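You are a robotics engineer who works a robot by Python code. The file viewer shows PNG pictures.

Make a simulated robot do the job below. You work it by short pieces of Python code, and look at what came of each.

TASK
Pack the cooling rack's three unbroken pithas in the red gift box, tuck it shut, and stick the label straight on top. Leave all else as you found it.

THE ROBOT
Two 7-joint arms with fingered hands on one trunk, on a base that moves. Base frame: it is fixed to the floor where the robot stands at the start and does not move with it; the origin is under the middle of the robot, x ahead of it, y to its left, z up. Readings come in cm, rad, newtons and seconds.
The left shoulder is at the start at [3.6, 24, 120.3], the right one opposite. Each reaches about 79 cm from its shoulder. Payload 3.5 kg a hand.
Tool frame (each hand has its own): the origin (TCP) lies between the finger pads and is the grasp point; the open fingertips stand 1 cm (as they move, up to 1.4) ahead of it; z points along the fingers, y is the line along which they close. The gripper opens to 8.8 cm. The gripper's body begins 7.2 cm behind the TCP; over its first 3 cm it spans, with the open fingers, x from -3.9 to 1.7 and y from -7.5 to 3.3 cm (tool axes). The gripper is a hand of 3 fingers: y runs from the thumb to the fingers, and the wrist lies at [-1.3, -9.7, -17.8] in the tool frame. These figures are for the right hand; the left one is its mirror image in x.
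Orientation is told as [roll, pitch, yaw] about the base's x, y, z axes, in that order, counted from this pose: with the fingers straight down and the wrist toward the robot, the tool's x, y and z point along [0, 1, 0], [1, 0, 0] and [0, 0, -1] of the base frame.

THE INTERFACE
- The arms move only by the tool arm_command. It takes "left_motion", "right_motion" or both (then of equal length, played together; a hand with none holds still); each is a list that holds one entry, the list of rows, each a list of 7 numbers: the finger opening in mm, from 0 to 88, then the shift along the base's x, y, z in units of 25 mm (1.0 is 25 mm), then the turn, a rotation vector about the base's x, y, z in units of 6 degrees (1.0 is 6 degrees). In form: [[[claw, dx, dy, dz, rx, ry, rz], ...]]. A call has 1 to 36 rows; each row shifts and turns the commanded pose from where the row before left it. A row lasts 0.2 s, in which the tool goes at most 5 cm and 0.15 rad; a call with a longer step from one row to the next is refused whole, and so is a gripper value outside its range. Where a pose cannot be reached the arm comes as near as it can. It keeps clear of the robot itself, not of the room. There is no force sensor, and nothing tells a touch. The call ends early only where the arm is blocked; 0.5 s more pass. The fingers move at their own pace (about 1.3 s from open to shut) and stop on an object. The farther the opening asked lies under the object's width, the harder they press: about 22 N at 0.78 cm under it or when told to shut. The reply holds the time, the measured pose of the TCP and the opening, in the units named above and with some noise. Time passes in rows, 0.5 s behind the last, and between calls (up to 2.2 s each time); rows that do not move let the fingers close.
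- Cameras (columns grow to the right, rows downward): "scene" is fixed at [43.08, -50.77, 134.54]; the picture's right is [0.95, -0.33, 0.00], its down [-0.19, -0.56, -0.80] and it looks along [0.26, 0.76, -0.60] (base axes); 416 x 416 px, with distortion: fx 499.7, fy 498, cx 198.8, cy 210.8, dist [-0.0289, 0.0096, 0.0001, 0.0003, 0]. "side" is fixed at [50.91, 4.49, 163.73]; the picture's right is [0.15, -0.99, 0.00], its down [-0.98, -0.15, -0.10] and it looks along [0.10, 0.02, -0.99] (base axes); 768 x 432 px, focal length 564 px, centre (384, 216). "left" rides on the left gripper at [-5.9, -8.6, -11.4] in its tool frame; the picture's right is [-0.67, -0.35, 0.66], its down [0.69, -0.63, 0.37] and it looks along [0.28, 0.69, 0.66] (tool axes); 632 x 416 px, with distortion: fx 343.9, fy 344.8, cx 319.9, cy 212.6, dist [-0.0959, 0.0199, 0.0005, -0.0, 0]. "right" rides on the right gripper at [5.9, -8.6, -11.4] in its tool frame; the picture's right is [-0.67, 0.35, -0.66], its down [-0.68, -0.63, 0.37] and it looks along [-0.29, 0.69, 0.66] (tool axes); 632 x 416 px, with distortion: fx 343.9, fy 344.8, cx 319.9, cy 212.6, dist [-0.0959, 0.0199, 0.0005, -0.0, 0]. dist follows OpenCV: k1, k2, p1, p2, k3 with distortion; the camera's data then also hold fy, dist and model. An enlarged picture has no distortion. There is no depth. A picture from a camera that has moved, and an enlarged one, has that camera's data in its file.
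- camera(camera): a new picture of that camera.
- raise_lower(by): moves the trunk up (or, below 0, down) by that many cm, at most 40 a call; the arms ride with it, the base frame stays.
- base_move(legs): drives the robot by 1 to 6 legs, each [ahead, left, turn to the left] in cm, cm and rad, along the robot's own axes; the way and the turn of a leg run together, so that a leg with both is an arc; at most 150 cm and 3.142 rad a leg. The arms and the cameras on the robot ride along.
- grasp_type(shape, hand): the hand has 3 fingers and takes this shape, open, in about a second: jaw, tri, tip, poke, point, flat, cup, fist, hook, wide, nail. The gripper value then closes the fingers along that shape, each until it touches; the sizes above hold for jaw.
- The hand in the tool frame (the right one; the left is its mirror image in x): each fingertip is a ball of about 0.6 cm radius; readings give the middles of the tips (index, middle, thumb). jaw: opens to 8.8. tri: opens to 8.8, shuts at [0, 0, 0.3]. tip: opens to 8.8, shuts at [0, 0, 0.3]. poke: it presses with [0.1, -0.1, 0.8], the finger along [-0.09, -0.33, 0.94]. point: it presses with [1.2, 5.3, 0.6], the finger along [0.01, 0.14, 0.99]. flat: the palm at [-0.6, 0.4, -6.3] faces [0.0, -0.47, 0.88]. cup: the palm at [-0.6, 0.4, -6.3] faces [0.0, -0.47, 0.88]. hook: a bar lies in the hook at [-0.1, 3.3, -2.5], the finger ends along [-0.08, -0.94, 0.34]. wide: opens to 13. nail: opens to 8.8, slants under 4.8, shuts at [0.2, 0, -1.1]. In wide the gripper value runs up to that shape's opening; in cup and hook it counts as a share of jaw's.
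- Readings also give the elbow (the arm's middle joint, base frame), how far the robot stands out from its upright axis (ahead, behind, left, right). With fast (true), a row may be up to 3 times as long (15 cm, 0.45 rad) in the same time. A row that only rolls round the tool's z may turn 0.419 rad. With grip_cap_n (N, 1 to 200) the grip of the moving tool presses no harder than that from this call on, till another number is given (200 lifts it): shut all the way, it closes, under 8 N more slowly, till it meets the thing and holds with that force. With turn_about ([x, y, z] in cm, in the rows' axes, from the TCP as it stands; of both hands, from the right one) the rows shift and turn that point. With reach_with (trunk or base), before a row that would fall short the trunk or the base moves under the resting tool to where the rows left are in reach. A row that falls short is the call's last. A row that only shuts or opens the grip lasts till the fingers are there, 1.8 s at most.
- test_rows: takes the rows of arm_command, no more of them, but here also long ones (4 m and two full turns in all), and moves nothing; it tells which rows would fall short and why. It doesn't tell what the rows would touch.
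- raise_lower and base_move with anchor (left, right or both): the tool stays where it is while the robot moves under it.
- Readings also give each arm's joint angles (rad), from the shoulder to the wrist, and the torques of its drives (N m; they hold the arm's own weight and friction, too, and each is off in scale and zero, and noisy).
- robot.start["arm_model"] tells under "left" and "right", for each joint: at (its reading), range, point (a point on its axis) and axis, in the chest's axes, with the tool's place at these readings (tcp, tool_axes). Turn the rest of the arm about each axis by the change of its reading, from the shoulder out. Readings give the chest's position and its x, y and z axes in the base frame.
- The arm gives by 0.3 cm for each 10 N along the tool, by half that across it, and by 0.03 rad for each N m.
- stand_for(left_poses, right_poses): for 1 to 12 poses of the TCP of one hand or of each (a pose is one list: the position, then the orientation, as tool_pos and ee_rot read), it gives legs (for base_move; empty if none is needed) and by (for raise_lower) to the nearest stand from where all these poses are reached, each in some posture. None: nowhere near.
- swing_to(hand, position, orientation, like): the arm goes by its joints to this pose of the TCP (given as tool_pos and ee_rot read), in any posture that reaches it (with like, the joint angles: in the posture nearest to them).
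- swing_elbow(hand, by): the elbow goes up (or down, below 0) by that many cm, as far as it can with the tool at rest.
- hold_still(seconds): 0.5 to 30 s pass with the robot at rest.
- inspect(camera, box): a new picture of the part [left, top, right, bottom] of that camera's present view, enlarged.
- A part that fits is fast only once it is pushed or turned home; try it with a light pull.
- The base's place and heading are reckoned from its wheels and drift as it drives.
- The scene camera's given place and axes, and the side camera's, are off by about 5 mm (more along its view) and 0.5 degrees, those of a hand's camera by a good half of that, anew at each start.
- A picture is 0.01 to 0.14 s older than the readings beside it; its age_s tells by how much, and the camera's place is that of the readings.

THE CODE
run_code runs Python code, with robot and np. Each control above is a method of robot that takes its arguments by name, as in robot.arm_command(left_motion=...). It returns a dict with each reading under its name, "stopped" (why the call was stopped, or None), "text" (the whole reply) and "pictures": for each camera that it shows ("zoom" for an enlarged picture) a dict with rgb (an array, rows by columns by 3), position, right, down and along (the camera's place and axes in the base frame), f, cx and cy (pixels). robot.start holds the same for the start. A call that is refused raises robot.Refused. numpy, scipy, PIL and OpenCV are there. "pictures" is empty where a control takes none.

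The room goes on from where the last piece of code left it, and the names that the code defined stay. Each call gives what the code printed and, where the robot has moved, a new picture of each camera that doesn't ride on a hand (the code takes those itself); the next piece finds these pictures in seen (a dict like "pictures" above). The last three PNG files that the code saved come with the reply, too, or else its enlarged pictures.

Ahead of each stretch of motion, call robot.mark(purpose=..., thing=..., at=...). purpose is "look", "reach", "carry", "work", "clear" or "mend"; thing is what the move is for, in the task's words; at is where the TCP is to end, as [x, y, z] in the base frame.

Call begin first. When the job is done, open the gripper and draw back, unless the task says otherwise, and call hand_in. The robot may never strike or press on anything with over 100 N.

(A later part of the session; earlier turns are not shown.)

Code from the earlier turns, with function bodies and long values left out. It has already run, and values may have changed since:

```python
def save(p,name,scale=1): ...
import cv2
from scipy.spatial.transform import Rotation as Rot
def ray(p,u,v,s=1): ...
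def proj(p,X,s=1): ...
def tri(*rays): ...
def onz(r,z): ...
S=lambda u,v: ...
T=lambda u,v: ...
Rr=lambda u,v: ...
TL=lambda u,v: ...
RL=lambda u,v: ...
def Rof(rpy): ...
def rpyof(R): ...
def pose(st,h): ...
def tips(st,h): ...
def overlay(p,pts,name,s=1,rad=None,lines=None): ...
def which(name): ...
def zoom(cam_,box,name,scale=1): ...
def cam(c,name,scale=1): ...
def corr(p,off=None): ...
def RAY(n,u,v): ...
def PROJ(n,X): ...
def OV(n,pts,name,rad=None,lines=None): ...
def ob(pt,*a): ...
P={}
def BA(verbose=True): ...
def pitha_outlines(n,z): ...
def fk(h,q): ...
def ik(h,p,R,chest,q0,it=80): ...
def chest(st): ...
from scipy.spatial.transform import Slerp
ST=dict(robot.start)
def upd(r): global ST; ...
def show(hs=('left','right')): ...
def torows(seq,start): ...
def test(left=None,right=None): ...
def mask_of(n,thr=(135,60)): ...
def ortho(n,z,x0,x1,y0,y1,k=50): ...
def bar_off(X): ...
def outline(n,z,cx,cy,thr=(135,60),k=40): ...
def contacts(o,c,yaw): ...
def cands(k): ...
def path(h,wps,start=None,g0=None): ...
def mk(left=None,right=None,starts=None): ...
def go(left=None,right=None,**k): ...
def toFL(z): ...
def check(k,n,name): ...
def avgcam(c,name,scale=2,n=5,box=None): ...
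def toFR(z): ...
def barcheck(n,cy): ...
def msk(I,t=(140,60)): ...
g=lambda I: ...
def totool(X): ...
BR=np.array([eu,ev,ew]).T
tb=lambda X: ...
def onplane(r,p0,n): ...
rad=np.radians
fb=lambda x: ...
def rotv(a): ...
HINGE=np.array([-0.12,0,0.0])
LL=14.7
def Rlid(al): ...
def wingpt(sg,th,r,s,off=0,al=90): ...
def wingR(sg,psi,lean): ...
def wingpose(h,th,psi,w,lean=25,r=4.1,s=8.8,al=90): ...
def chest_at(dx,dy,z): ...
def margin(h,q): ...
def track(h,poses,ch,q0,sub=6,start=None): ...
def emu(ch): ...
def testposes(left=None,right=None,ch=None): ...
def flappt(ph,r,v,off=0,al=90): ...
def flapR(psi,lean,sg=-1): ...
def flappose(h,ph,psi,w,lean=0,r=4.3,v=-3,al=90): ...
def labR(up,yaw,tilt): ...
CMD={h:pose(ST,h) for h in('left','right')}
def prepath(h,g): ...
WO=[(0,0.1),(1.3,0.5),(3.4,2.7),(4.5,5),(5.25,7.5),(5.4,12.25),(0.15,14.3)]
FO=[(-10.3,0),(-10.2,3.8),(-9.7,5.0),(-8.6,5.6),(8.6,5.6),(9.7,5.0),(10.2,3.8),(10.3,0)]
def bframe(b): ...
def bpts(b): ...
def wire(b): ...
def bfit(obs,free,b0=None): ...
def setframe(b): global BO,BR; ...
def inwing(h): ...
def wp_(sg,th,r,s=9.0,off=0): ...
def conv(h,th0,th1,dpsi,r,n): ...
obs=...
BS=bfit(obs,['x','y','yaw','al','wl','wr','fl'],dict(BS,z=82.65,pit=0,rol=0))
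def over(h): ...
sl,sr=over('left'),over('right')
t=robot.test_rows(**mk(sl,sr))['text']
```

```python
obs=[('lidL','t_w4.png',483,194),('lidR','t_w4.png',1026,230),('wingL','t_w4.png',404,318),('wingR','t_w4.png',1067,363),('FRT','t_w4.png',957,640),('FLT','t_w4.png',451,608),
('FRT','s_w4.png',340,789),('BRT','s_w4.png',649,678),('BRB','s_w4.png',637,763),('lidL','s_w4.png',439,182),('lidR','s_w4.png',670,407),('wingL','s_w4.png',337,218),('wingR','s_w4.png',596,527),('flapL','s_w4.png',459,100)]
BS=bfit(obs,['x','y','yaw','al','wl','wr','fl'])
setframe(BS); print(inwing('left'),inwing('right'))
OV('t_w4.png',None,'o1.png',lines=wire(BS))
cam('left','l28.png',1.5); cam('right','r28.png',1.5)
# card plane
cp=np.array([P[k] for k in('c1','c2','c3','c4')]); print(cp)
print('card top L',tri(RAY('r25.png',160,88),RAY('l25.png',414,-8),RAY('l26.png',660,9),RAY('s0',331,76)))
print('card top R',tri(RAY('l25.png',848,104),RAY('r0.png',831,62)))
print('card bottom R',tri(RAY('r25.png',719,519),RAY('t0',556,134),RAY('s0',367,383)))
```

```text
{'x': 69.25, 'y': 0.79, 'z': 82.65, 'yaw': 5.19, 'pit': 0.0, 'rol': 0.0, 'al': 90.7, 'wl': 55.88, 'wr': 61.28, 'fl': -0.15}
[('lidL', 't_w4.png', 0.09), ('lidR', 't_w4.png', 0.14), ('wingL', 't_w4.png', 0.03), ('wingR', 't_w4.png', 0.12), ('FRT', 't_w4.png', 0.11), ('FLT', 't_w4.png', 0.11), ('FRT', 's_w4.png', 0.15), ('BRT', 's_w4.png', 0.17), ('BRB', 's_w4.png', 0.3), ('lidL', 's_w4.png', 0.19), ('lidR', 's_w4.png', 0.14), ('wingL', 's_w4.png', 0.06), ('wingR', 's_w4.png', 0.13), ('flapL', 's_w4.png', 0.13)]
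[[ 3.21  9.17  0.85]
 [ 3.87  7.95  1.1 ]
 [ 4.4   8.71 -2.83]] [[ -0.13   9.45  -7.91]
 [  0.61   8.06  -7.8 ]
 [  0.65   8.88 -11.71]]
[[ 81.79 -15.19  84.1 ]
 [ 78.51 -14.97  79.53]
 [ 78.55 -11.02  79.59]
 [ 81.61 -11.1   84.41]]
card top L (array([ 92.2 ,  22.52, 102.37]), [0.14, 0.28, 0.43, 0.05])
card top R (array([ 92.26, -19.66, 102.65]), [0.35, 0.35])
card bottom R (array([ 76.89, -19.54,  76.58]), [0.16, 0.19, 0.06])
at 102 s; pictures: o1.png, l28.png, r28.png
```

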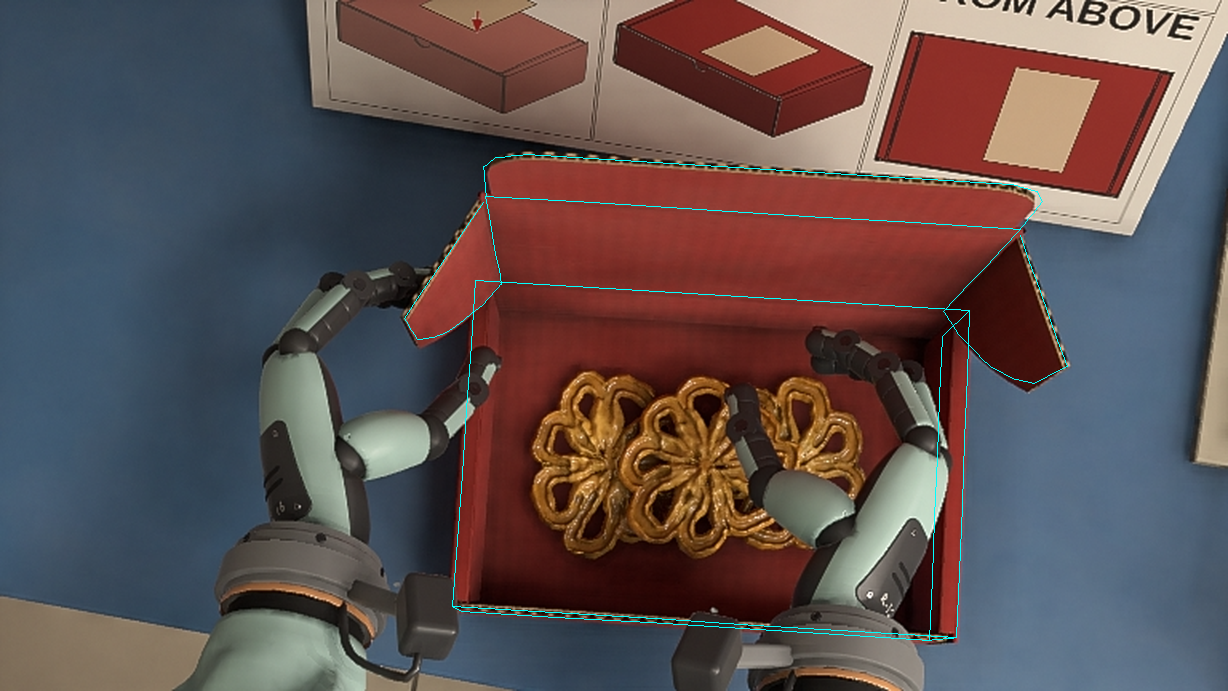

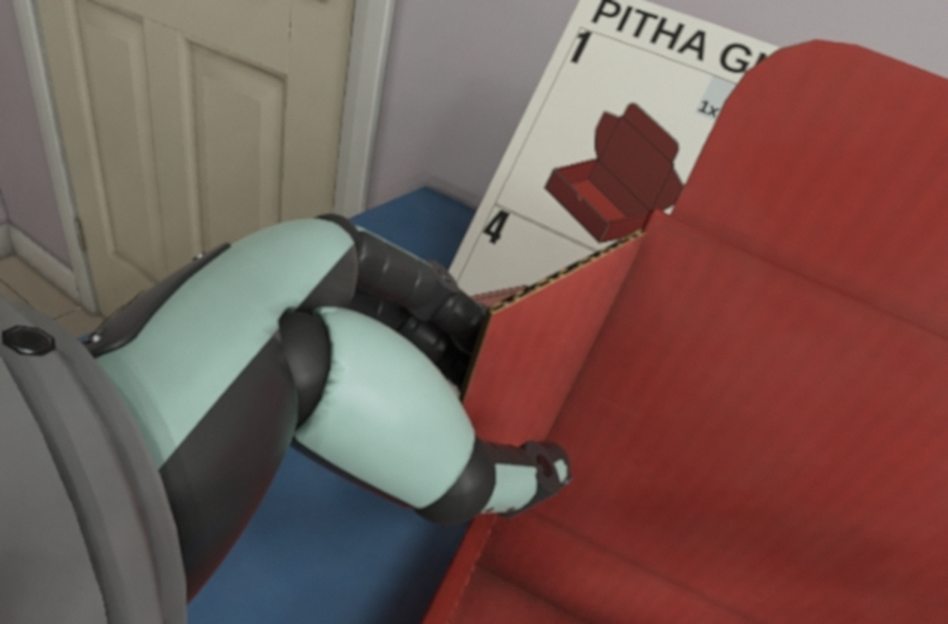

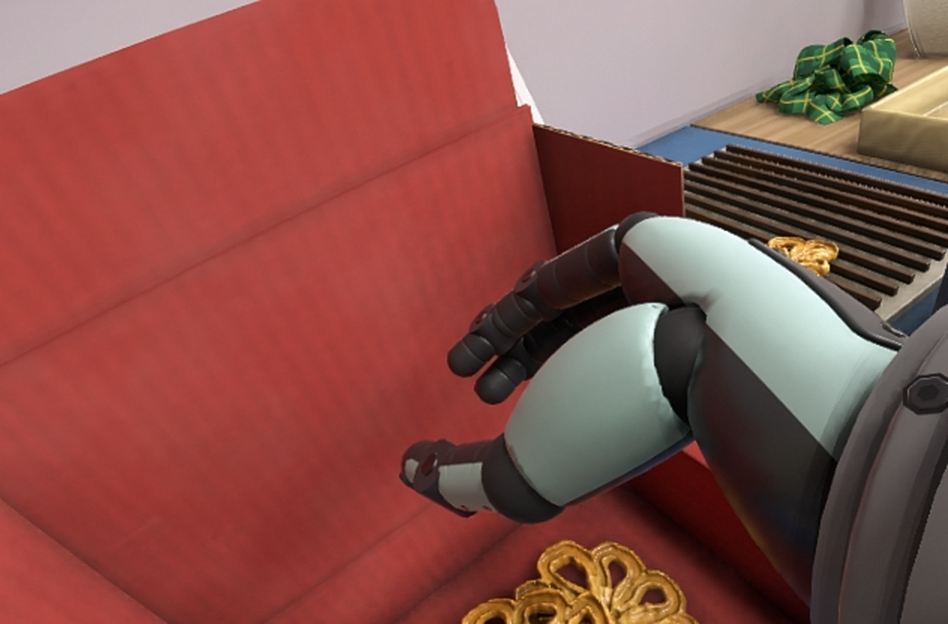

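```python
def handspheres(h,w):
    a=0.6+w/2; m=-1 if h=='left' else 1; f=np.clip(w/8.8,0,1.2); S=[]
    def chain(name,pts,rs,n=3):
        for i in range(len(pts)-1):
            for t in np.linspace(0,1,n,endpoint=False): S.append((name+('_tip' if i==0 and t==0 else ''),np.array(pts[i])*(1-t)+np.array(pts[i+1])*t,rs[i]*(1-t)+rs[i+1]*t))
        S.append((name,np.array(pts[-1],float),rs[-1]))
    chain('idx',[(0.5,a,0.3),(0.6,a+0.75-1.3*f,-1.1),(0.7,1.9+1.8*f+0.3*(1-f),-3.1),(0.8,2.5,-6.8)],[.6,.65,.72,.85])
    chain('mid',[(-0.9,a,0.3),(-0.9,a+1.2-0.7*f,-1.0),(-0.9,3.0+2.3*f,-3.3),(-0.9,2.7,-7.2)],[.6,.65,.72,.85])
    chain('th',[(0,-a,0.2),(0,-a-0.8+1.3*f,-1.6),(0.1,-2.4-1.3*f,-4.5),(0.3,-2.5-0.4*f,-6.4),(0.3,-2.4,-8.2)],[.6,.7,.95,1.5,1.3])
    for x in(-1,0.6): chain('palm',[(x,1.6,-7.6),(x,-1.5,-9.2),(x-0.3,-4.2,-10.6)],[1.3,1.5,1.9])
    chain('ring',[(-1.2,-5.9,-12.0),(-1.3,-7.5,-14)],[3.7,3.9],2); S.append(('wrist',np.array([-1.3,-9.7,-17.8]),5.0))
    chain('cam',[(5.9,-8.6,-11.4),(2.5,-7.2,-11.8)],[1.9,0.8],2); S.append(('cam',np.array([6.3,-9.4,-12.2]),2.0))
    return [s[0] for s in S],np.array([s[1]*[m,1,1] for s in S]),np.array([s[2] for s in S])
def dpoly(X,o,e1,e2,poly):
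    q=np.c_[(X-o)@e1,(X-o)@e2]; n=(X-o)@np.cross(e1,e2); c=np.array(poly,np.float32)
    d=np.array([max(0,-cv2.pointPolygonTest(c,(float(a),float(b)),True)) for a,b in q]); return np.hypot(d,n)-0.15
def dbox(X,lo,hi): return np.linalg.norm(np.maximum(np.maximum(np.array(lo)-X,X-np.array(hi)),0),axis=1)
def dists(X,b):
    o,R=bframe(b); Y=(X-o)@R; al=b['al']; D={}
    D['front']=dbox(Y,[-15.28,-11.6,-6.3],[-14.95,11.6,0]); D['back']=dbox(Y,[-.3,-11.6,-6.3],[0,11.6,0])
    D['sideL']=dbox(Y,[-15.28,10.65,-6.3],[0,11.6,0]); D['sideR']=dbox(Y,[-15.28,-11.6,-6.3],[0,-10.65,0])
    D['lid']=dpoly(Y,HINGE,np.array([0,1.,0]),Rlid(al)[:,2],[(-10.4,0),(10.4,0),(10.4,LL),(-10.4,LL)])
    for k,sg in(('wl',1),('wr',-1)):
        o_=wingpt(sg,b[k],0,0,0,al); D[k]=dpoly(Y,o_,wingpt(sg,b[k],1,0,0,al)-o_,wingpt(sg,b[k],0,1,0,al)-o_,WO)
    o_=flappt(b['fl'],0,0,0,al); D['flap']=dpoly(Y,o_,np.array([0,1.,0]),flappt(b['fl'],1,0,0,al)-o_,FO)
    e2=np.array([15.35,0,26.0]); e2/=np.linalg.norm(e2)
    D['card']=dpoly(X,np.array([76.9,0,76.5]),np.array([0,1.,0]),e2,[(-19.6,0),(22.6,0),(22.6,30.3),(-19.6,30.3)])
    D['table']=dbox(X,[50.5,-100,60],[110,41.5,76.3]); D['disp']=dbox(X,[51.3,-41.7,76],[63.5,-29.6,83.5])
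    if not b.get('nolabel'): D['label']=dbox(X,[48.7,-39.8,83.4],[60.3,-31.9,83.6])
    return D
def clear(h,seq,bs,q0=None,thr=1.0,ch=None,quiet=False):
    """seq of (p,R,grip mm); bs: box state or list of them"""
    q=np.array(q0 if q0 is not None else ST[h+'_joint angles']); worst={}; ch=ch or chest(ST); mg=9; em=0
    for i,(p,R,g) in enumerate(seq):
        b=bs[i] if isinstance(bs,list) else bs
        nm,X,r=handspheres(h,max(g/10,0.1)); X=p+X@R.T
        q,e,pts=ik(h,p,R,ch,q,it=40); mg=min(mg,margin(h,q)); em=max(em,e)
        A=np.linspace(pts[3],pts[5],6); X=np.vstack([X,A]); r=np.r_[r,[5,4.3,4.3,4.3,4.5,5]]; nm=nm+['elbow']+['forearm']*5
        for k,d in dists(X,b).items():
            d=d-r
            for j in np.where(d<thr)[0]:
                key=(nm[j],k)
                if key not in worst or d[j]<worst[key][0]: worst[key]=(round(float(d[j]),2),i)
    if not quiet: print(h,'ikerr %.2f margin %.2f'%(em,mg),'elbow',pts[3],{f'{a}/{b}':v for (a,b),v in worst.items()})
    return q
FL_=25
def fpose(ph,psi,w=0.1,r=4.15,v=-2,back=0):
    p,R=flappose('right',ph,psi,w,lean=FL_,r=r,v=v,al=BS['al']); return p+R[:,1]*(-0.0)-back*R[:,2],R
gf=fpose(0,12)
pr,Rr_=CMD['right']; sl_=Slerp([0,1],Rot.from_matrix([Rr_,gf[1]]))
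pre=gf[0]-3.6*gf[1][:,2]
sr=path('right',[(pr+[-2.5,-0.5,5],sl_(0.2).as_matrix(),30,3),(fb([-7,-3,21.5]),sl_(0.62).as_matrix(),30,5),(pre+[-1,0,1.0],gf[1],30,4),(gf[0]-1.8*gf[1][:,2],gf[1],26,3)])
q=clear('right',sr,BS)
phs=[(3,18),(10,27),(20,35),(32,43),(45,51),(58,59),(71,67),(84,74),(95,79),(103,82)]
sf=[(*fpose(a,b),0) for a,b in phs]
q=clear('right',[(*gf,0)]+sf,[BS]+[dict(BS,fl=a) for a,b in phs],q0=q); print(q)
test(right=sr+[(*gf,0)]+sf)
```

```text
right ikerr 0.01 margin 0.40 elbow [ 39.19 -26.12  99.5 ] {'mid_tip/flap': (0.82, 14), 'idx_tip/flap': (0.84, 14)}
right ikerr 0.01 margin 0.56 elbow [ 22.36 -21.13  83.39] {'idx_tip/flap': (-0.19, 2), 'idx/flap': (-0.1, 2), 'mid_tip/flap': (-0.2, 10), 'mid/flap': (0.24, 2), 'th_tip/flap': (-0.25, 10), 'th/flap': (-0.22, 10)}
[ 0.43  0.16 -0.21  1.67 -0.32  0.29  0.51]
right_motion 26 max step 2.39 max turn 0.157
every row is in reach
right fingertips at the last pose, as now bent (base frame): [[65.1, -1.0, 98.4], [65.8, -2.2, 98.3], [64.7, -1.5, 94.5]]
at 102 s; pictures: scene, side
```

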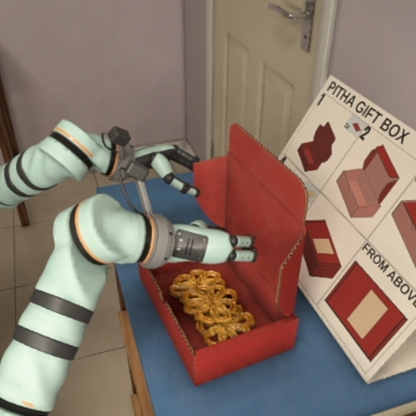

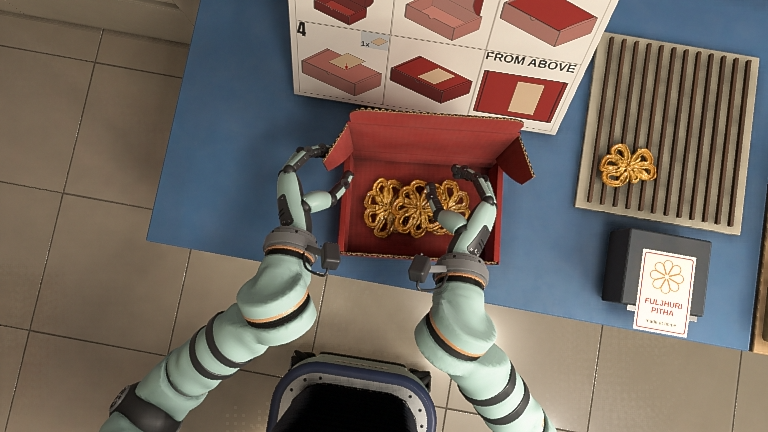

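```python
def cornerR(sg,beta,lean,al):
    y=np.array([np.cos(rad(beta)),-sg*np.sin(rad(beta)),0]); zh=np.array([-np.sin(rad(beta)),-sg*np.cos(rad(beta)),0])
    z=zh*np.cos(rad(lean))-np.array([0,0,1.])*np.sin(rad(lean)); return Rlid(al)@np.array([np.cross(y,z),y,z]).T
def cornerpose(h,th,al,w,beta=30,lean=35,r=3.3,s=10.3,alh=None,off=0.7):
    sg=1 if h=='left' else -1; R=cornerR(sg,beta,lean,al if alh is None else alh)
    return fb(wingpt(sg,th,r,s,off,al)-R@np.array([0,-(0.6+w/2),0.2])),BR@R
def inlid(X,al): return (tb(X)-HINGE)@Rlid(al)
BT=dict(BS,x=68.3,y=5.5,yaw=0,al=90)
for b in(BS,BT):
  setframe(b); print('box',b['x'],b['y'])
  for beta,lean in[(30,35),(25,35),(25,45),(20,40)]:
    for h in('right','left'):
        m=1 if h=='right' else -1
        w=3.6
        for it in range(3):
            p,R=cornerpose(h,95,90,w,beta,lean); F=inlid(p+np.array([[0.5*m,0.6+w/2,0.3],[-0.9*m,0.6+w/2,0.3]])@R.T,90); w+=(0.72-F[:,0].min())/np.cos(rad(beta))
        sq=[(60,90),(78,90),(95,90),(95,75),(95,60),(95,45),(95,33)]
        S_=[(*cornerpose(h,a,c,w,beta,lean),w*10) for a,c in sq]
        q0=track(h,[S_[0][:2]],chest(ST),ST[h+'_joint angles'])[0][0]
        print(beta,lean,'w %.2f'%w,F.round(1).tolist(),end=' ')
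        clear(h,S_,[dict(b,wl=a,wr=a,al=c,fl=65) for a,c in sq],q0=q0,thr=0.3)
setframe(BS)
```

```text
box 69.25198423509538 0.7906723201342549
30 35 w 3.71 [[0.7, -8.0, 10.7], [1.1, -8.7, 9.5]] right ikerr 0.32 margin 0.16 elbow [ 26.15 -34.26  90.29] {'th_tip/wr': (-0.05, 6), 'idx_tip/lid': (-0.03, 6), 'idx/lid': (0.19, 2)}
30 35 w 3.71 [[0.7, 8.0, 10.7], [1.1, 8.7, 9.5]] left ikerr 0.02 margin 0.64 elbow [27.4  45.5  90.76] {'th_tip/wl': (-0.05, 2), 'idx_tip/lid': (-0.03, 5), 'idx/lid': (0.19, 2)}
25 35 w 3.46 [[0.7, -8.5, 10.7], [1.1, -9.2, 9.5]] right ikerr 0.02 margin 0.33 elbow [ 25.04 -33.01  88.75] {'th_tip/wr': (-0.05, 6), 'idx_tip/lid': (-0.03, 5), 'idx/lid': (0.18, 6)}
25 35 w 3.46 [[0.7, 8.5, 10.7], [1.1, 9.2, 9.5]] left ikerr 0.02 margin 0.75 elbow [30.81 48.68 96.89] {'th_tip/wl': (-0.05, 5), 'idx_tip/lid': (-0.03, 6), 'idx/lid': (0.18, 6)}
25 45 w 3.49 [[0.7, -8.4, 10.6], [1.1, -9.3, 9.6]] right ikerr 0.01 margin 0.50 elbow [ 22.9  -33.77  88.17] {'th_tip/wr': (-0.05, 4), 'idx_tip/lid': (-0.03, 6), 'idx/lid': (0.15, 2)}
25 45 w 3.49 [[0.7, 8.4, 10.6], [1.1, 9.3, 9.6]] left ikerr 0.02 margin 0.65 elbow [25.34 44.87 89.01] {'th_tip/wl': (-0.05, 3), 'idx_tip/lid': (-0.03, 6), 'idx/lid': (0.15, 2)}
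20 40 w 3.27 [[0.7, -8.9, 10.6], [1.0, -9.7, 9.5]] right ikerr 0.01 margin 0.49 elbow [ 22.91 -32.34  87.28] {'th_tip/wr': (-0.05, 6), 'idx_tip/lid': (-0.03, 4), 'idx/lid': (0.15, 2), 'mid_tip/lid': (0.28, 6)}
20 40 w 3.27 [[0.7, 8.9, 10.6], [1.0, 9.7, 9.5]] left ikerr 0.02 margin 0.68 elbow [25.26 45.38 89.31] {'th_tip/wl': (-0.05, 5), 'idx_tip/lid': (-0.03, 2), 'idx/lid': (0.15, 2), 'mid_tip/lid': (0.28, 6)}
box 68.3 5.5
30 35 w 3.71 [[0.7, -8.0, 10.7], [1.1, -8.7, 9.5]] right ikerr 0.02 margin 0.43 elbow [ 24.35 -33.16  88.47] {'th_tip/wr': (-0.05, 5), 'idx_tip/lid': (-0.03, 5), 'idx/lid': (0.19, 2)}
30 35 w 3.71 [[0.7, 8.0, 10.7], [1.1, 8.7, 9.5]] left ikerr 0.02 margin 0.45 elbow [24.53 44.56 88.36] {'th_tip/wl': (-0.05, 6), 'idx_tip/lid': (-0.03, 5), 'idx/lid': (0.19, 2)}
25 35 w 3.46 [[0.7, -8.5, 10.7], [1.1, -9.2, 9.5]] right ikerr 0.02 margin 0.52 elbow [ 23.05 -32.21  87.27] {'th_tip/wr': (-0.05, 6), 'idx_tip/lid': (-0.03, 5), 'idx/lid': (0.18, 6)}
25 35 w 3.46 [[0.7, 8.5, 10.7], [1.1, 9.2, 9.5]] left ikerr 0.02 margin 0.54 elbow [23.21 43.63 87.17] {'th_tip/wl': (-0.05, 6), 'idx_tip/lid': (-0.03, 5), 'idx/lid': (0.18, 6)}
25 45 w 3.49 [[0.7, -8.4, 10.6], [1.1, -9.3, 9.6]] right ikerr 0.02 margin 0.70 elbow [ 22.97 -35.91  89.78] {'th_tip/wr': (-0.05, 5), 'idx_tip/lid': (-0.03, 6), 'idx/lid': (0.15, 2)}
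25 45 w 3.49 [[0.7, 8.4, 10.6], [1.1, 9.3, 9.6]] left ikerr 0.02 margin 0.70 elbow [23.55 47.84 90.24] {'th_tip/wl': (-0.05, 6), 'idx_tip/lid': (-0.03, 6), 'idx/lid': (0.15, 2)}
20 40 w 3.27 [[0.7, -8.9, 10.6], [1.0, -9.7, 9.5]] right ikerr 0.02 margin 0.71 elbow [ 21.31 -32.42  86.68] {'th_tip/wr': (-0.05, 5), 'idx_tip/lid': (-0.03, 6), 'idx/lid': (0.15, 2), 'mid_tip/lid': (0.28, 6)}
20 40 w 3.27 [[0.7, 8.9, 10.6], [1.0, 9.7, 9.5]] left ikerr 0.01 margin 0.74 elbow [21.58 44.09 86.76] {'th_tip/wl': (-0.05, 0), 'idx_tip/lid': (-0.03, 6), 'idx/lid': (0.15, 2), 'mid_tip/lid': (0.28, 6)}
at 102 s; pictures: none, as the robot has not moved
```

```python
CB,CL,CW=28,42,3.6
pL,RL_=cornerpose('left',56,90,CW,CB,CL); pL=pL+BR@[0,4.5,1]
p0,R0_=CMD['left']; sl_=Slerp([0,1],Rot.from_matrix([R0_,RL_]))
sl=path('left',[(p0+BR@[-1.2,3.6,1.2],sl_(0.12).as_matrix(),30,3),(p0+BR@[0.8,7.2,2.2],sl_(0.5).as_matrix(),36,6),(pL,RL_,36,6)])
clear('left',sl,BS); test(sl,sr)
robot.mark(purpose='reach',thing='front flap of the box lid',at=[float(x) for x in gf[0]])
a=np.array(mk(sl,sr)['right_motion'][0]); assert np.linalg.norm(a[:,4:],axis=1).max()*rad(6)<0.15
go(sl,sr)
zoom('side',[260,60,580,280],'t_f0.png',1.6); zoom('scene',[130,90,330,400],'s_f0.png',2); cam('right','r29.png',1.5)
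```

```text
left ikerr 0.01 margin 0.47 elbow [ 37.34  43.48 100.78] {'idx_tip/wl': (0.64, 0), 'idx/wl': (0.84, 0), 'mid_tip/wl': (0.85, 0)}
left_motion 15 max step 1.74 max turn 0.105
right_motion 15 max step 2.39 max turn 0.103
every row is in reach
left fingertips at the last pose, as now bent (base frame): [[69.0, 15.7, 94.2], [69.4, 16.5, 93.2], [65.6, 17.6, 93.9]]
right fingertips at the last pose, as now bent (base frame): [[71.0, -1.2, 103.6], [71.2, -2.4, 103.0], [67.3, -2.0, 102.7]]
left err [-0.07 -0.04 -0.1 ] [ 0.09 -0.04  0.01]
right err [-0.12  0.14  0.05] [-0.28 -0.17 -0.38]
left [67.44, 16.94, 93.98] [-0.836, 0.0, -0.398] w 3.55 q [ 1.06  0.72 -0.51  1.24  2.03 -1.25  0.57] elb [36.8, 43.64, 100.39] tips [[-0.46, 2.44, 0.29], [0.85, 2.43, 0.33], [0.08, -2.38, 0.19]]
right [69.09, -1.79, 103.33] [0.431, -0.212, 0.085] w 2.72 q [ 1.12  0.51 -0.29  1.63  1.19 -1.61  1.22] elb [39.14, -25.98, 99.43] tips [[0.63, 1.91, 0.24], [-0.95, 1.93, 0.27], [-0.02, -1.96, 0.2]]
t 105.9 stopped None chest [7.55, 6.01, 112.32] [0.9849, -0.0002, -0.1729] base [4.71, 6.11, 0.001]
at 106 s; pictures: scene, side, t_f0.png, s_f0.png, r29.png
```

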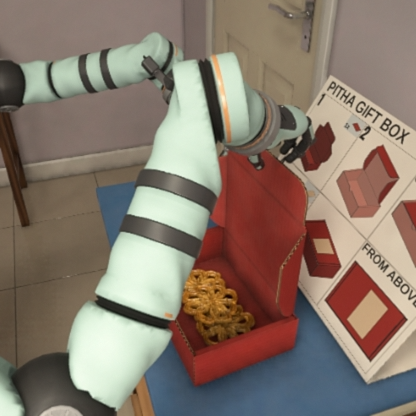

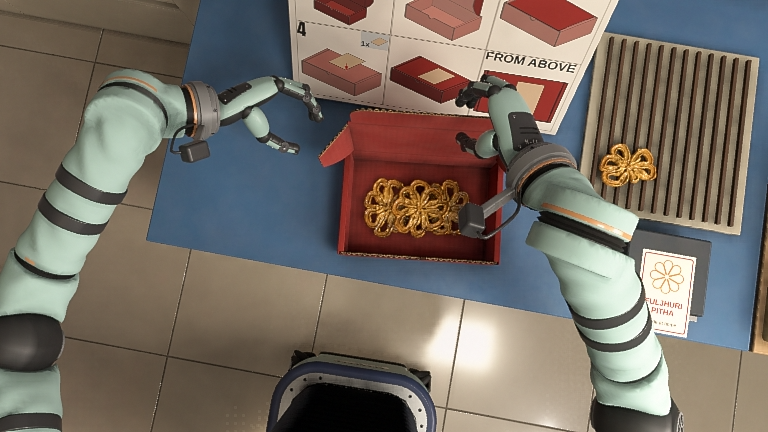

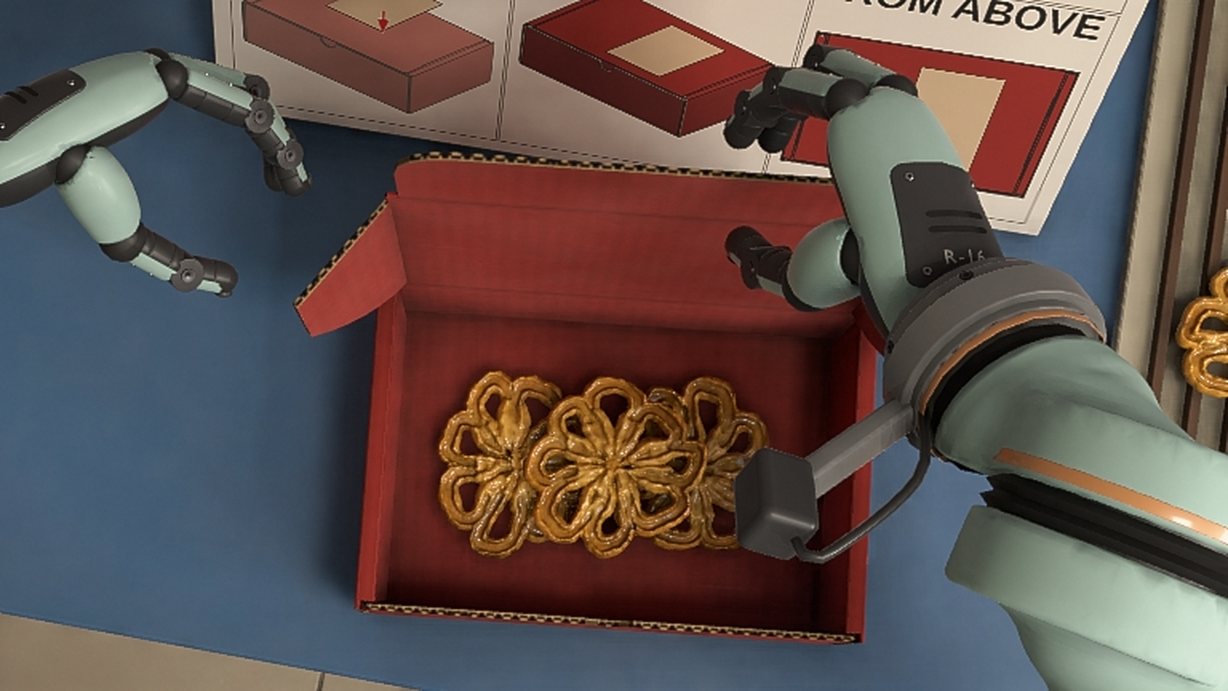

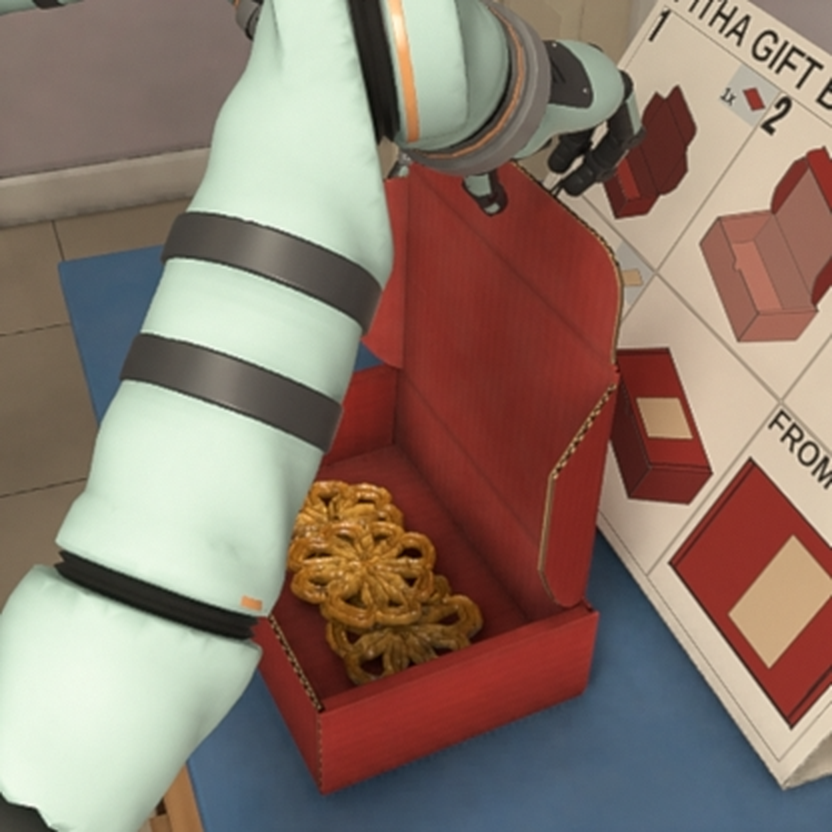

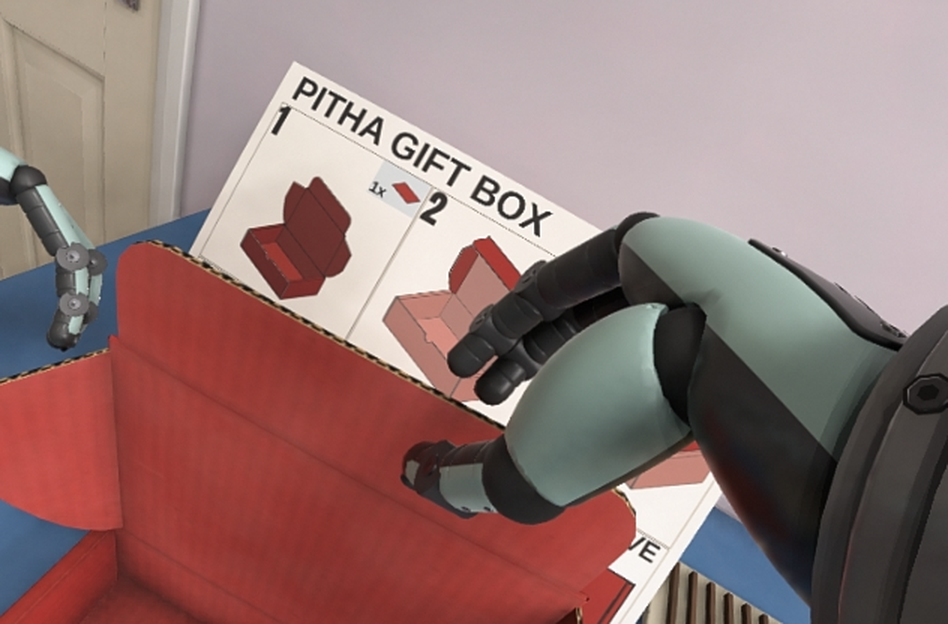

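```python
obs=[('lidL','t_f0.png',388,193),('wingL','t_f0.png',294,305),('FRT','t_f0.png',863,641),('FLT','t_f0.png',355,607),
('FRT','s_f0.png',319,714),('BRT','s_f0.png',599,612),('BRB','s_f0.png',587,690),('FRB','s_f0.png',324,795),('lidR','s_f0.png',618,368),('wingR','s_f0.png',552,476),('lidL','r29.png',109,337)]
BS=bfit(obs,['x','y','yaw','al','wl','wr']); setframe(BS)
gf=fpose(0,12)
go(right=path('right',[(gf[0],gf[1],12,2)])+[(gf[0],gf[1],0)]*2,grip_cap_n=14)
robot.mark(purpose='work',thing='front flap of the box lid',at=[float(x) for x in fpose(103,82)[0]])
phs=[(3,18),(10,26),(20,34),(32,42),(45,50),(56,57),(62,61)]
if ST['right_width']<0.5:
    go(right=[(*fpose(a,b),0) for a,b in phs])
    zoom('side',[260,60,580,280],'t_f1.png',1.6); cam('left','l30.png',1.5); cam('right','r30.png',1.5)
```

```text
{'x': 69.22, 'y': 0.77, 'z': 82.65, 'yaw': 5.04, 'pit': 0.0, 'rol': 0.0, 'al': 90.87, 'wl': 47.17, 'wr': 61.26, 'fl': -0.15}
[('lidL', 't_f0.png', 0.12), ('wingL', 't_f0.png', 0.06), ('FRT', 't_f0.png', 0.1), ('FLT', 't_f0.png', 0.15), ('FRT', 's_f0.png', 0.19), ('BRT', 's_f0.png', 0.19), ('BRB', 's_f0.png', 0.25), ('FRB', 's_f0.png', 0.13), ('lidR', 's_f0.png', 0.13), ('wingR', 's_f0.png', 0.12), ('lidL', 'r29.png', 0.11)]
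right err [0.06 0.15 0.  ] [-0.29 -0.11 -0.24]
right [69.56, -1.01, 101.68] [0.431, -0.211, 0.085] w 0.15 q [ 1.1   0.49 -0.31  1.61  1.14 -1.57  1.2 ] elb [38.66, -25.6, 98.97] tips [[0.49, 0.52, 0.27], [-0.89, 0.34, 0.31], [0.11, -0.64, 0.2]]
t 108.3 stopped None chest [7.59, 6.0, 112.32] [0.9849, -0.0002, -0.1733] base [4.71, 6.11, 0.001]
right err [-0.38 -0.09  0.74] [ 0.21 -0.29 -0.12]
right [65.18, -1.6, 100.27] [0.443, -1.07, 0.08] w 0.24 q [ 0.56  0.37 -0.31  1.93  0.11 -0.48  0.82] elb [26.39, -26.44, 86.67] tips [[0.52, 0.69, 0.4], [-0.8, 0.48, 0.55], [0.24, -0.17, -0.02]]
t 110.2 stopped None chest [7.11, 6.04, 112.35] [0.9855, -0.0003, -0.1696] base [4.7, 6.1, 0.001]
at 111 s; pictures: scene, side, t_f1.png, l30.png, r30.png
```

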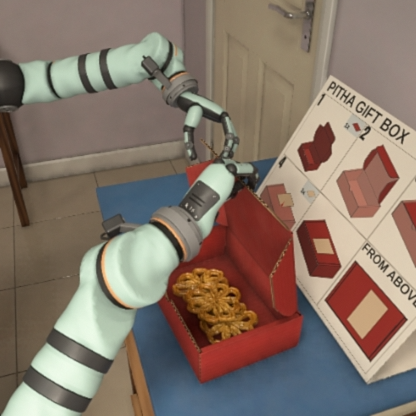

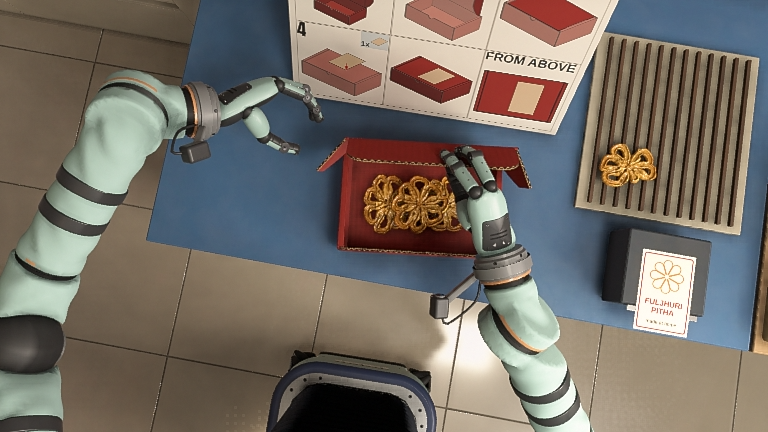

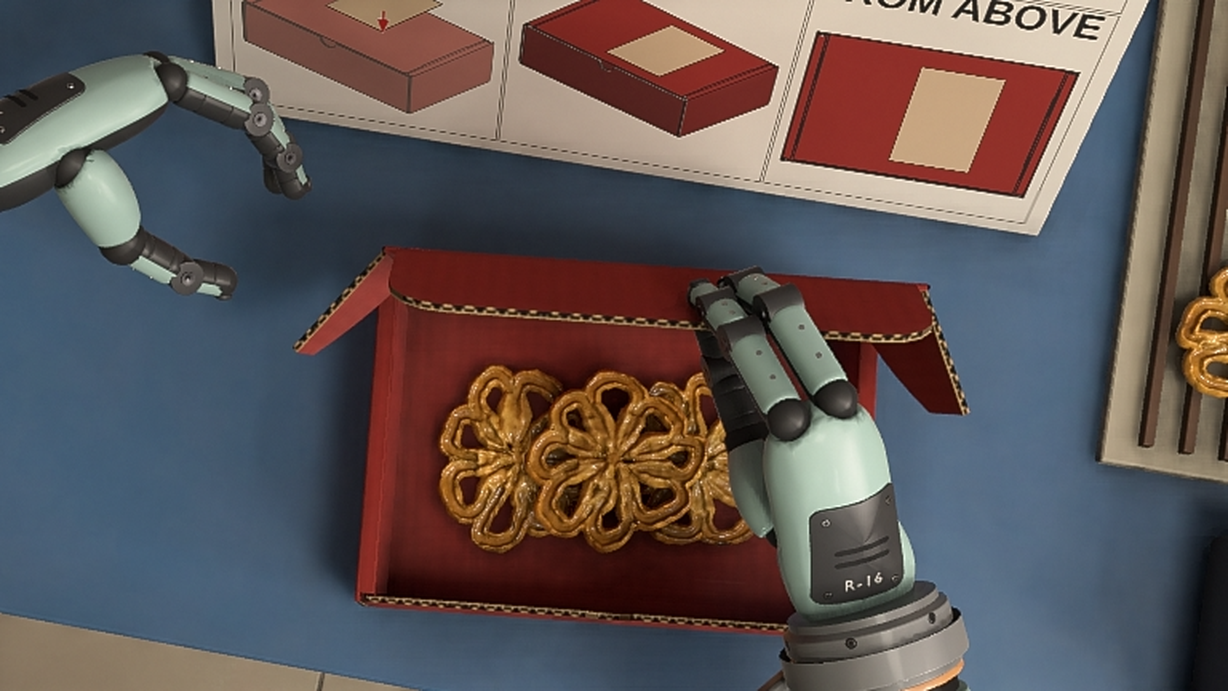

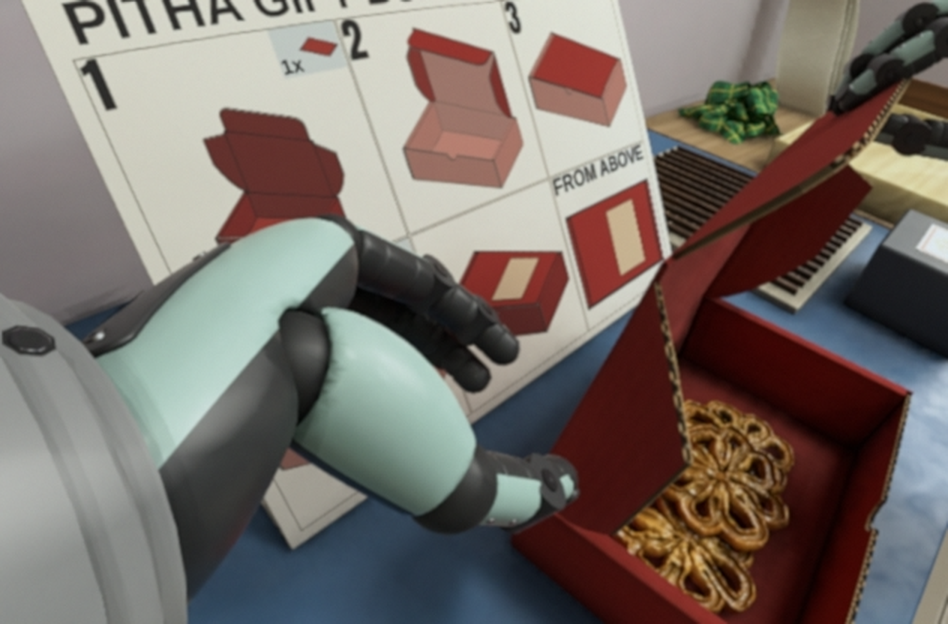

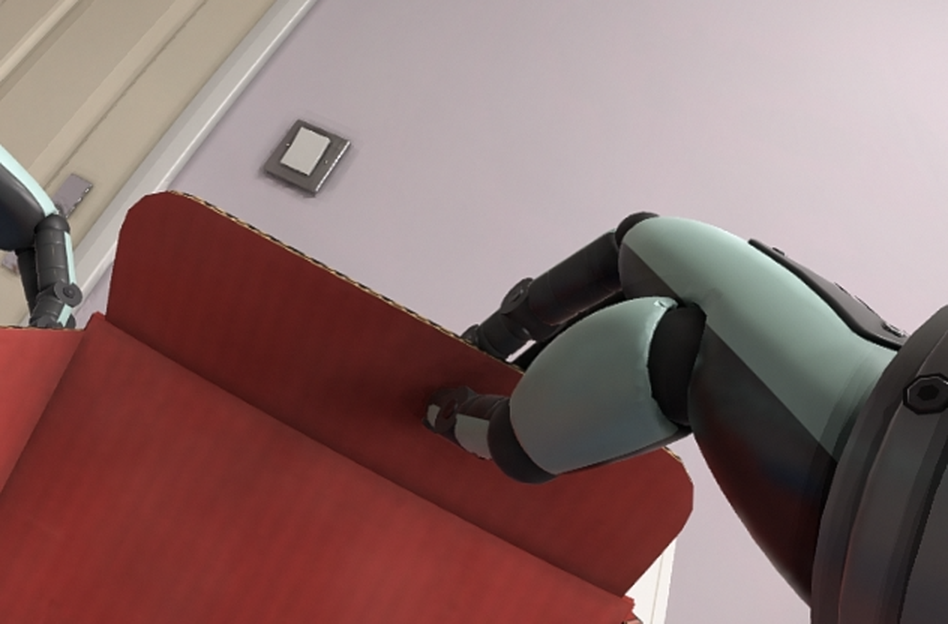

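```python
zoom('scene',[130,90,330,400],'s_f1.png',2)
obs=[('lidL','t_f1.png',386,247),('lidR','t_f1.png',929,286),('wingL','t_f1.png',294,349),('wingR','t_f1.png',967,412),('FLT','t_f1.png',356,599),('flapL','t_f1.png',421,305),('flapR','t_f1.png',905,339),
('lidL','r30.png',95,313),('lidR','r30.png',634,599),('flapL','r30.png',165,191),('lidL','l30.png',665,261),('wingL','l30.png',689,462),('FRT','l30.png',910,392),('wingR','l30.png',870,183)]
BS=bfit(obs,['x','y','yaw','al','wl','wr','fl']); setframe(BS)
def inflap(h):
    al=BS['al']; o=flappt(BS['fl'],0,0,0,al); M=np.array([flappt(BS['fl'],1,0,0,al)-o,[0,1,0],flappt(BS['fl'],0,0,1,al)-o]).T
    return (tb(tips(ST,h))-o)@M
print(inflap('right'),ST['right_joint torques'])
OV('s_f1.png',None,'o1.png',lines=wire(BS))
```

```text
{'x': 70.0, 'y': 0.93, 'z': 82.65, 'yaw': 5.32, 'pit': 0.0, 'rol': 0.0, 'al': 80.31, 'wl': 47.64, 'wr': 58.38, 'fl': 26.38}
[('lidL', 't_f1.png', 0.06), ('lidR', 't_f1.png', 0.37), ('wingL', 't_f1.png', 0.15), ('wingR', 't_f1.png', 0.46), ('FLT', 't_f1.png', 0.4), ('flapL', 't_f1.png', 0.39), ('flapR', 't_f1.png', 0.24), ('lidL', 'r30.png', 0.15), ('lidR', 'r30.png', 0.16), ('flapL', 'r30.png', 0.22), ('lidL', 'l30.png', 0.22), ('wingL', 'l30.png', 0.15), ('FRT', 'l30.png', 0.21), ('wingR', 'l30.png', 0.34)]
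[[ 4.13 -1.44  0.56]
 [ 3.41 -2.57  0.66]
 [ 4.   -1.86 -0.33]] [1.82, 2.98, -0.99, -2.61, 0.31, -1.75, -0.17]
at 111 s; pictures: s_f1.png, o1.png
```

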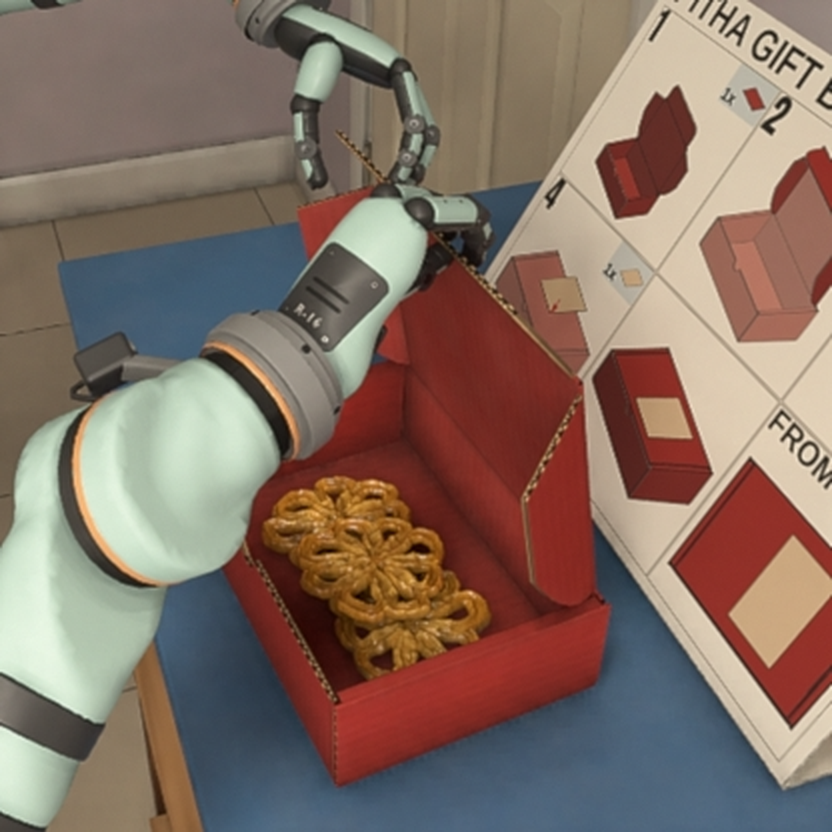

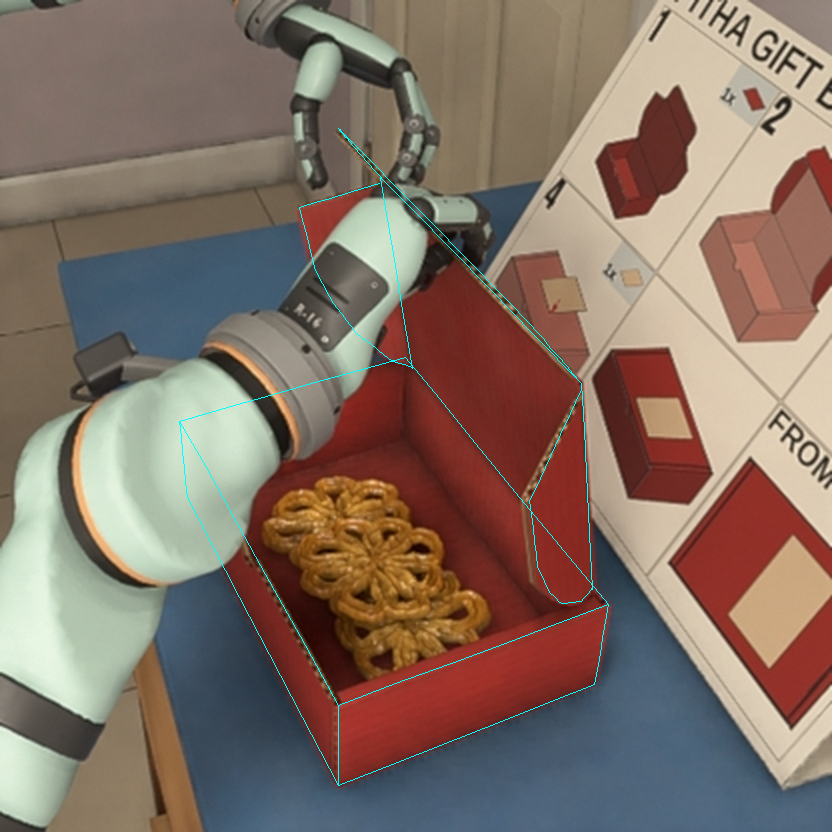

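```python
def fpose(ph,psi,al=90,w=0.1,r=3.85,v=-2,back=0):
    R=flapR(psi,FL_,-1); return fb(flappt(ph,r,v,0,al))-R@np.array([-0.1,0,0.3])-back*R[:,2],R
seq=[(33,67,82.5),(44,74,86),(56,80,89),(68,82,90),(80,83,90),(91,83,90),(100,83,90),(105,83,90)]
sf=[(*fpose(*a),0) for a in seq]
print(CMD['right'][0],[s[0] for s in sf[:3]])
clear('right',sf,[dict(BS,fl=a,al=c) for a,b,c in seq]); test(right=sf)
go(right=sf,grip_cap_n=9); print(ST['right_joint torques'])
zoom('side',[260,60,580,280],'t_f2.png',1.6); cam('left','l31.png',1.5); zoom('scene',[130,90,330,400],'s_f2.png',2)
```

```text
[65.56 -1.51 99.53] [array([ 65.38,  -1.54, 100.27]), array([65.9 , -1.5 , 99.98]), array([66.29, -1.46, 99.5 ])]
right ikerr 0.01 margin 0.55 elbow [ 23.38 -20.64  84.05] {'idx_tip/flap': (-0.28, 0), 'idx/flap': (-0.27, 0), 'mid_tip/flap': (-0.27, 7), 'mid/flap': (0.15, 0), 'th_tip/flap': (-0.2, 7), 'th/flap': (-0.19, 7)}
right_motion 8 max step 0.81 max turn 0.122
every row is in reach
right fingertips at the last pose, as now bent (base frame): [[66.2, -0.9, 97.2], [66.9, -2.1, 96.8], [65.9, -1.1, 96.1]]
right err [-0.23  0.22  0.2 ] [ 0.13 -0.76  0.05]
right [65.82, -1.26, 96.59] [0.445, -1.462, 0.085] w 0.0 q [ 0.46  0.15 -0.2   1.61 -0.3   0.35  0.45] elb [22.85, -20.38, 84.06] tips [[0.59, 0.36, 0.31], [-0.9, 0.55, 0.42], [-0.09, -0.66, 0.25]]
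t 112.6 stopped None chest [7.34, 6.03, 112.28] [0.9853, -0.0003, -0.171] base [4.7, 6.11, 0.001]
[4.69, 1.79, 0.37, 1.52, 0.0, -0.94, 0.13]
at 113 s; pictures: scene, side, t_f2.png, l31.png, s_f2.png
```

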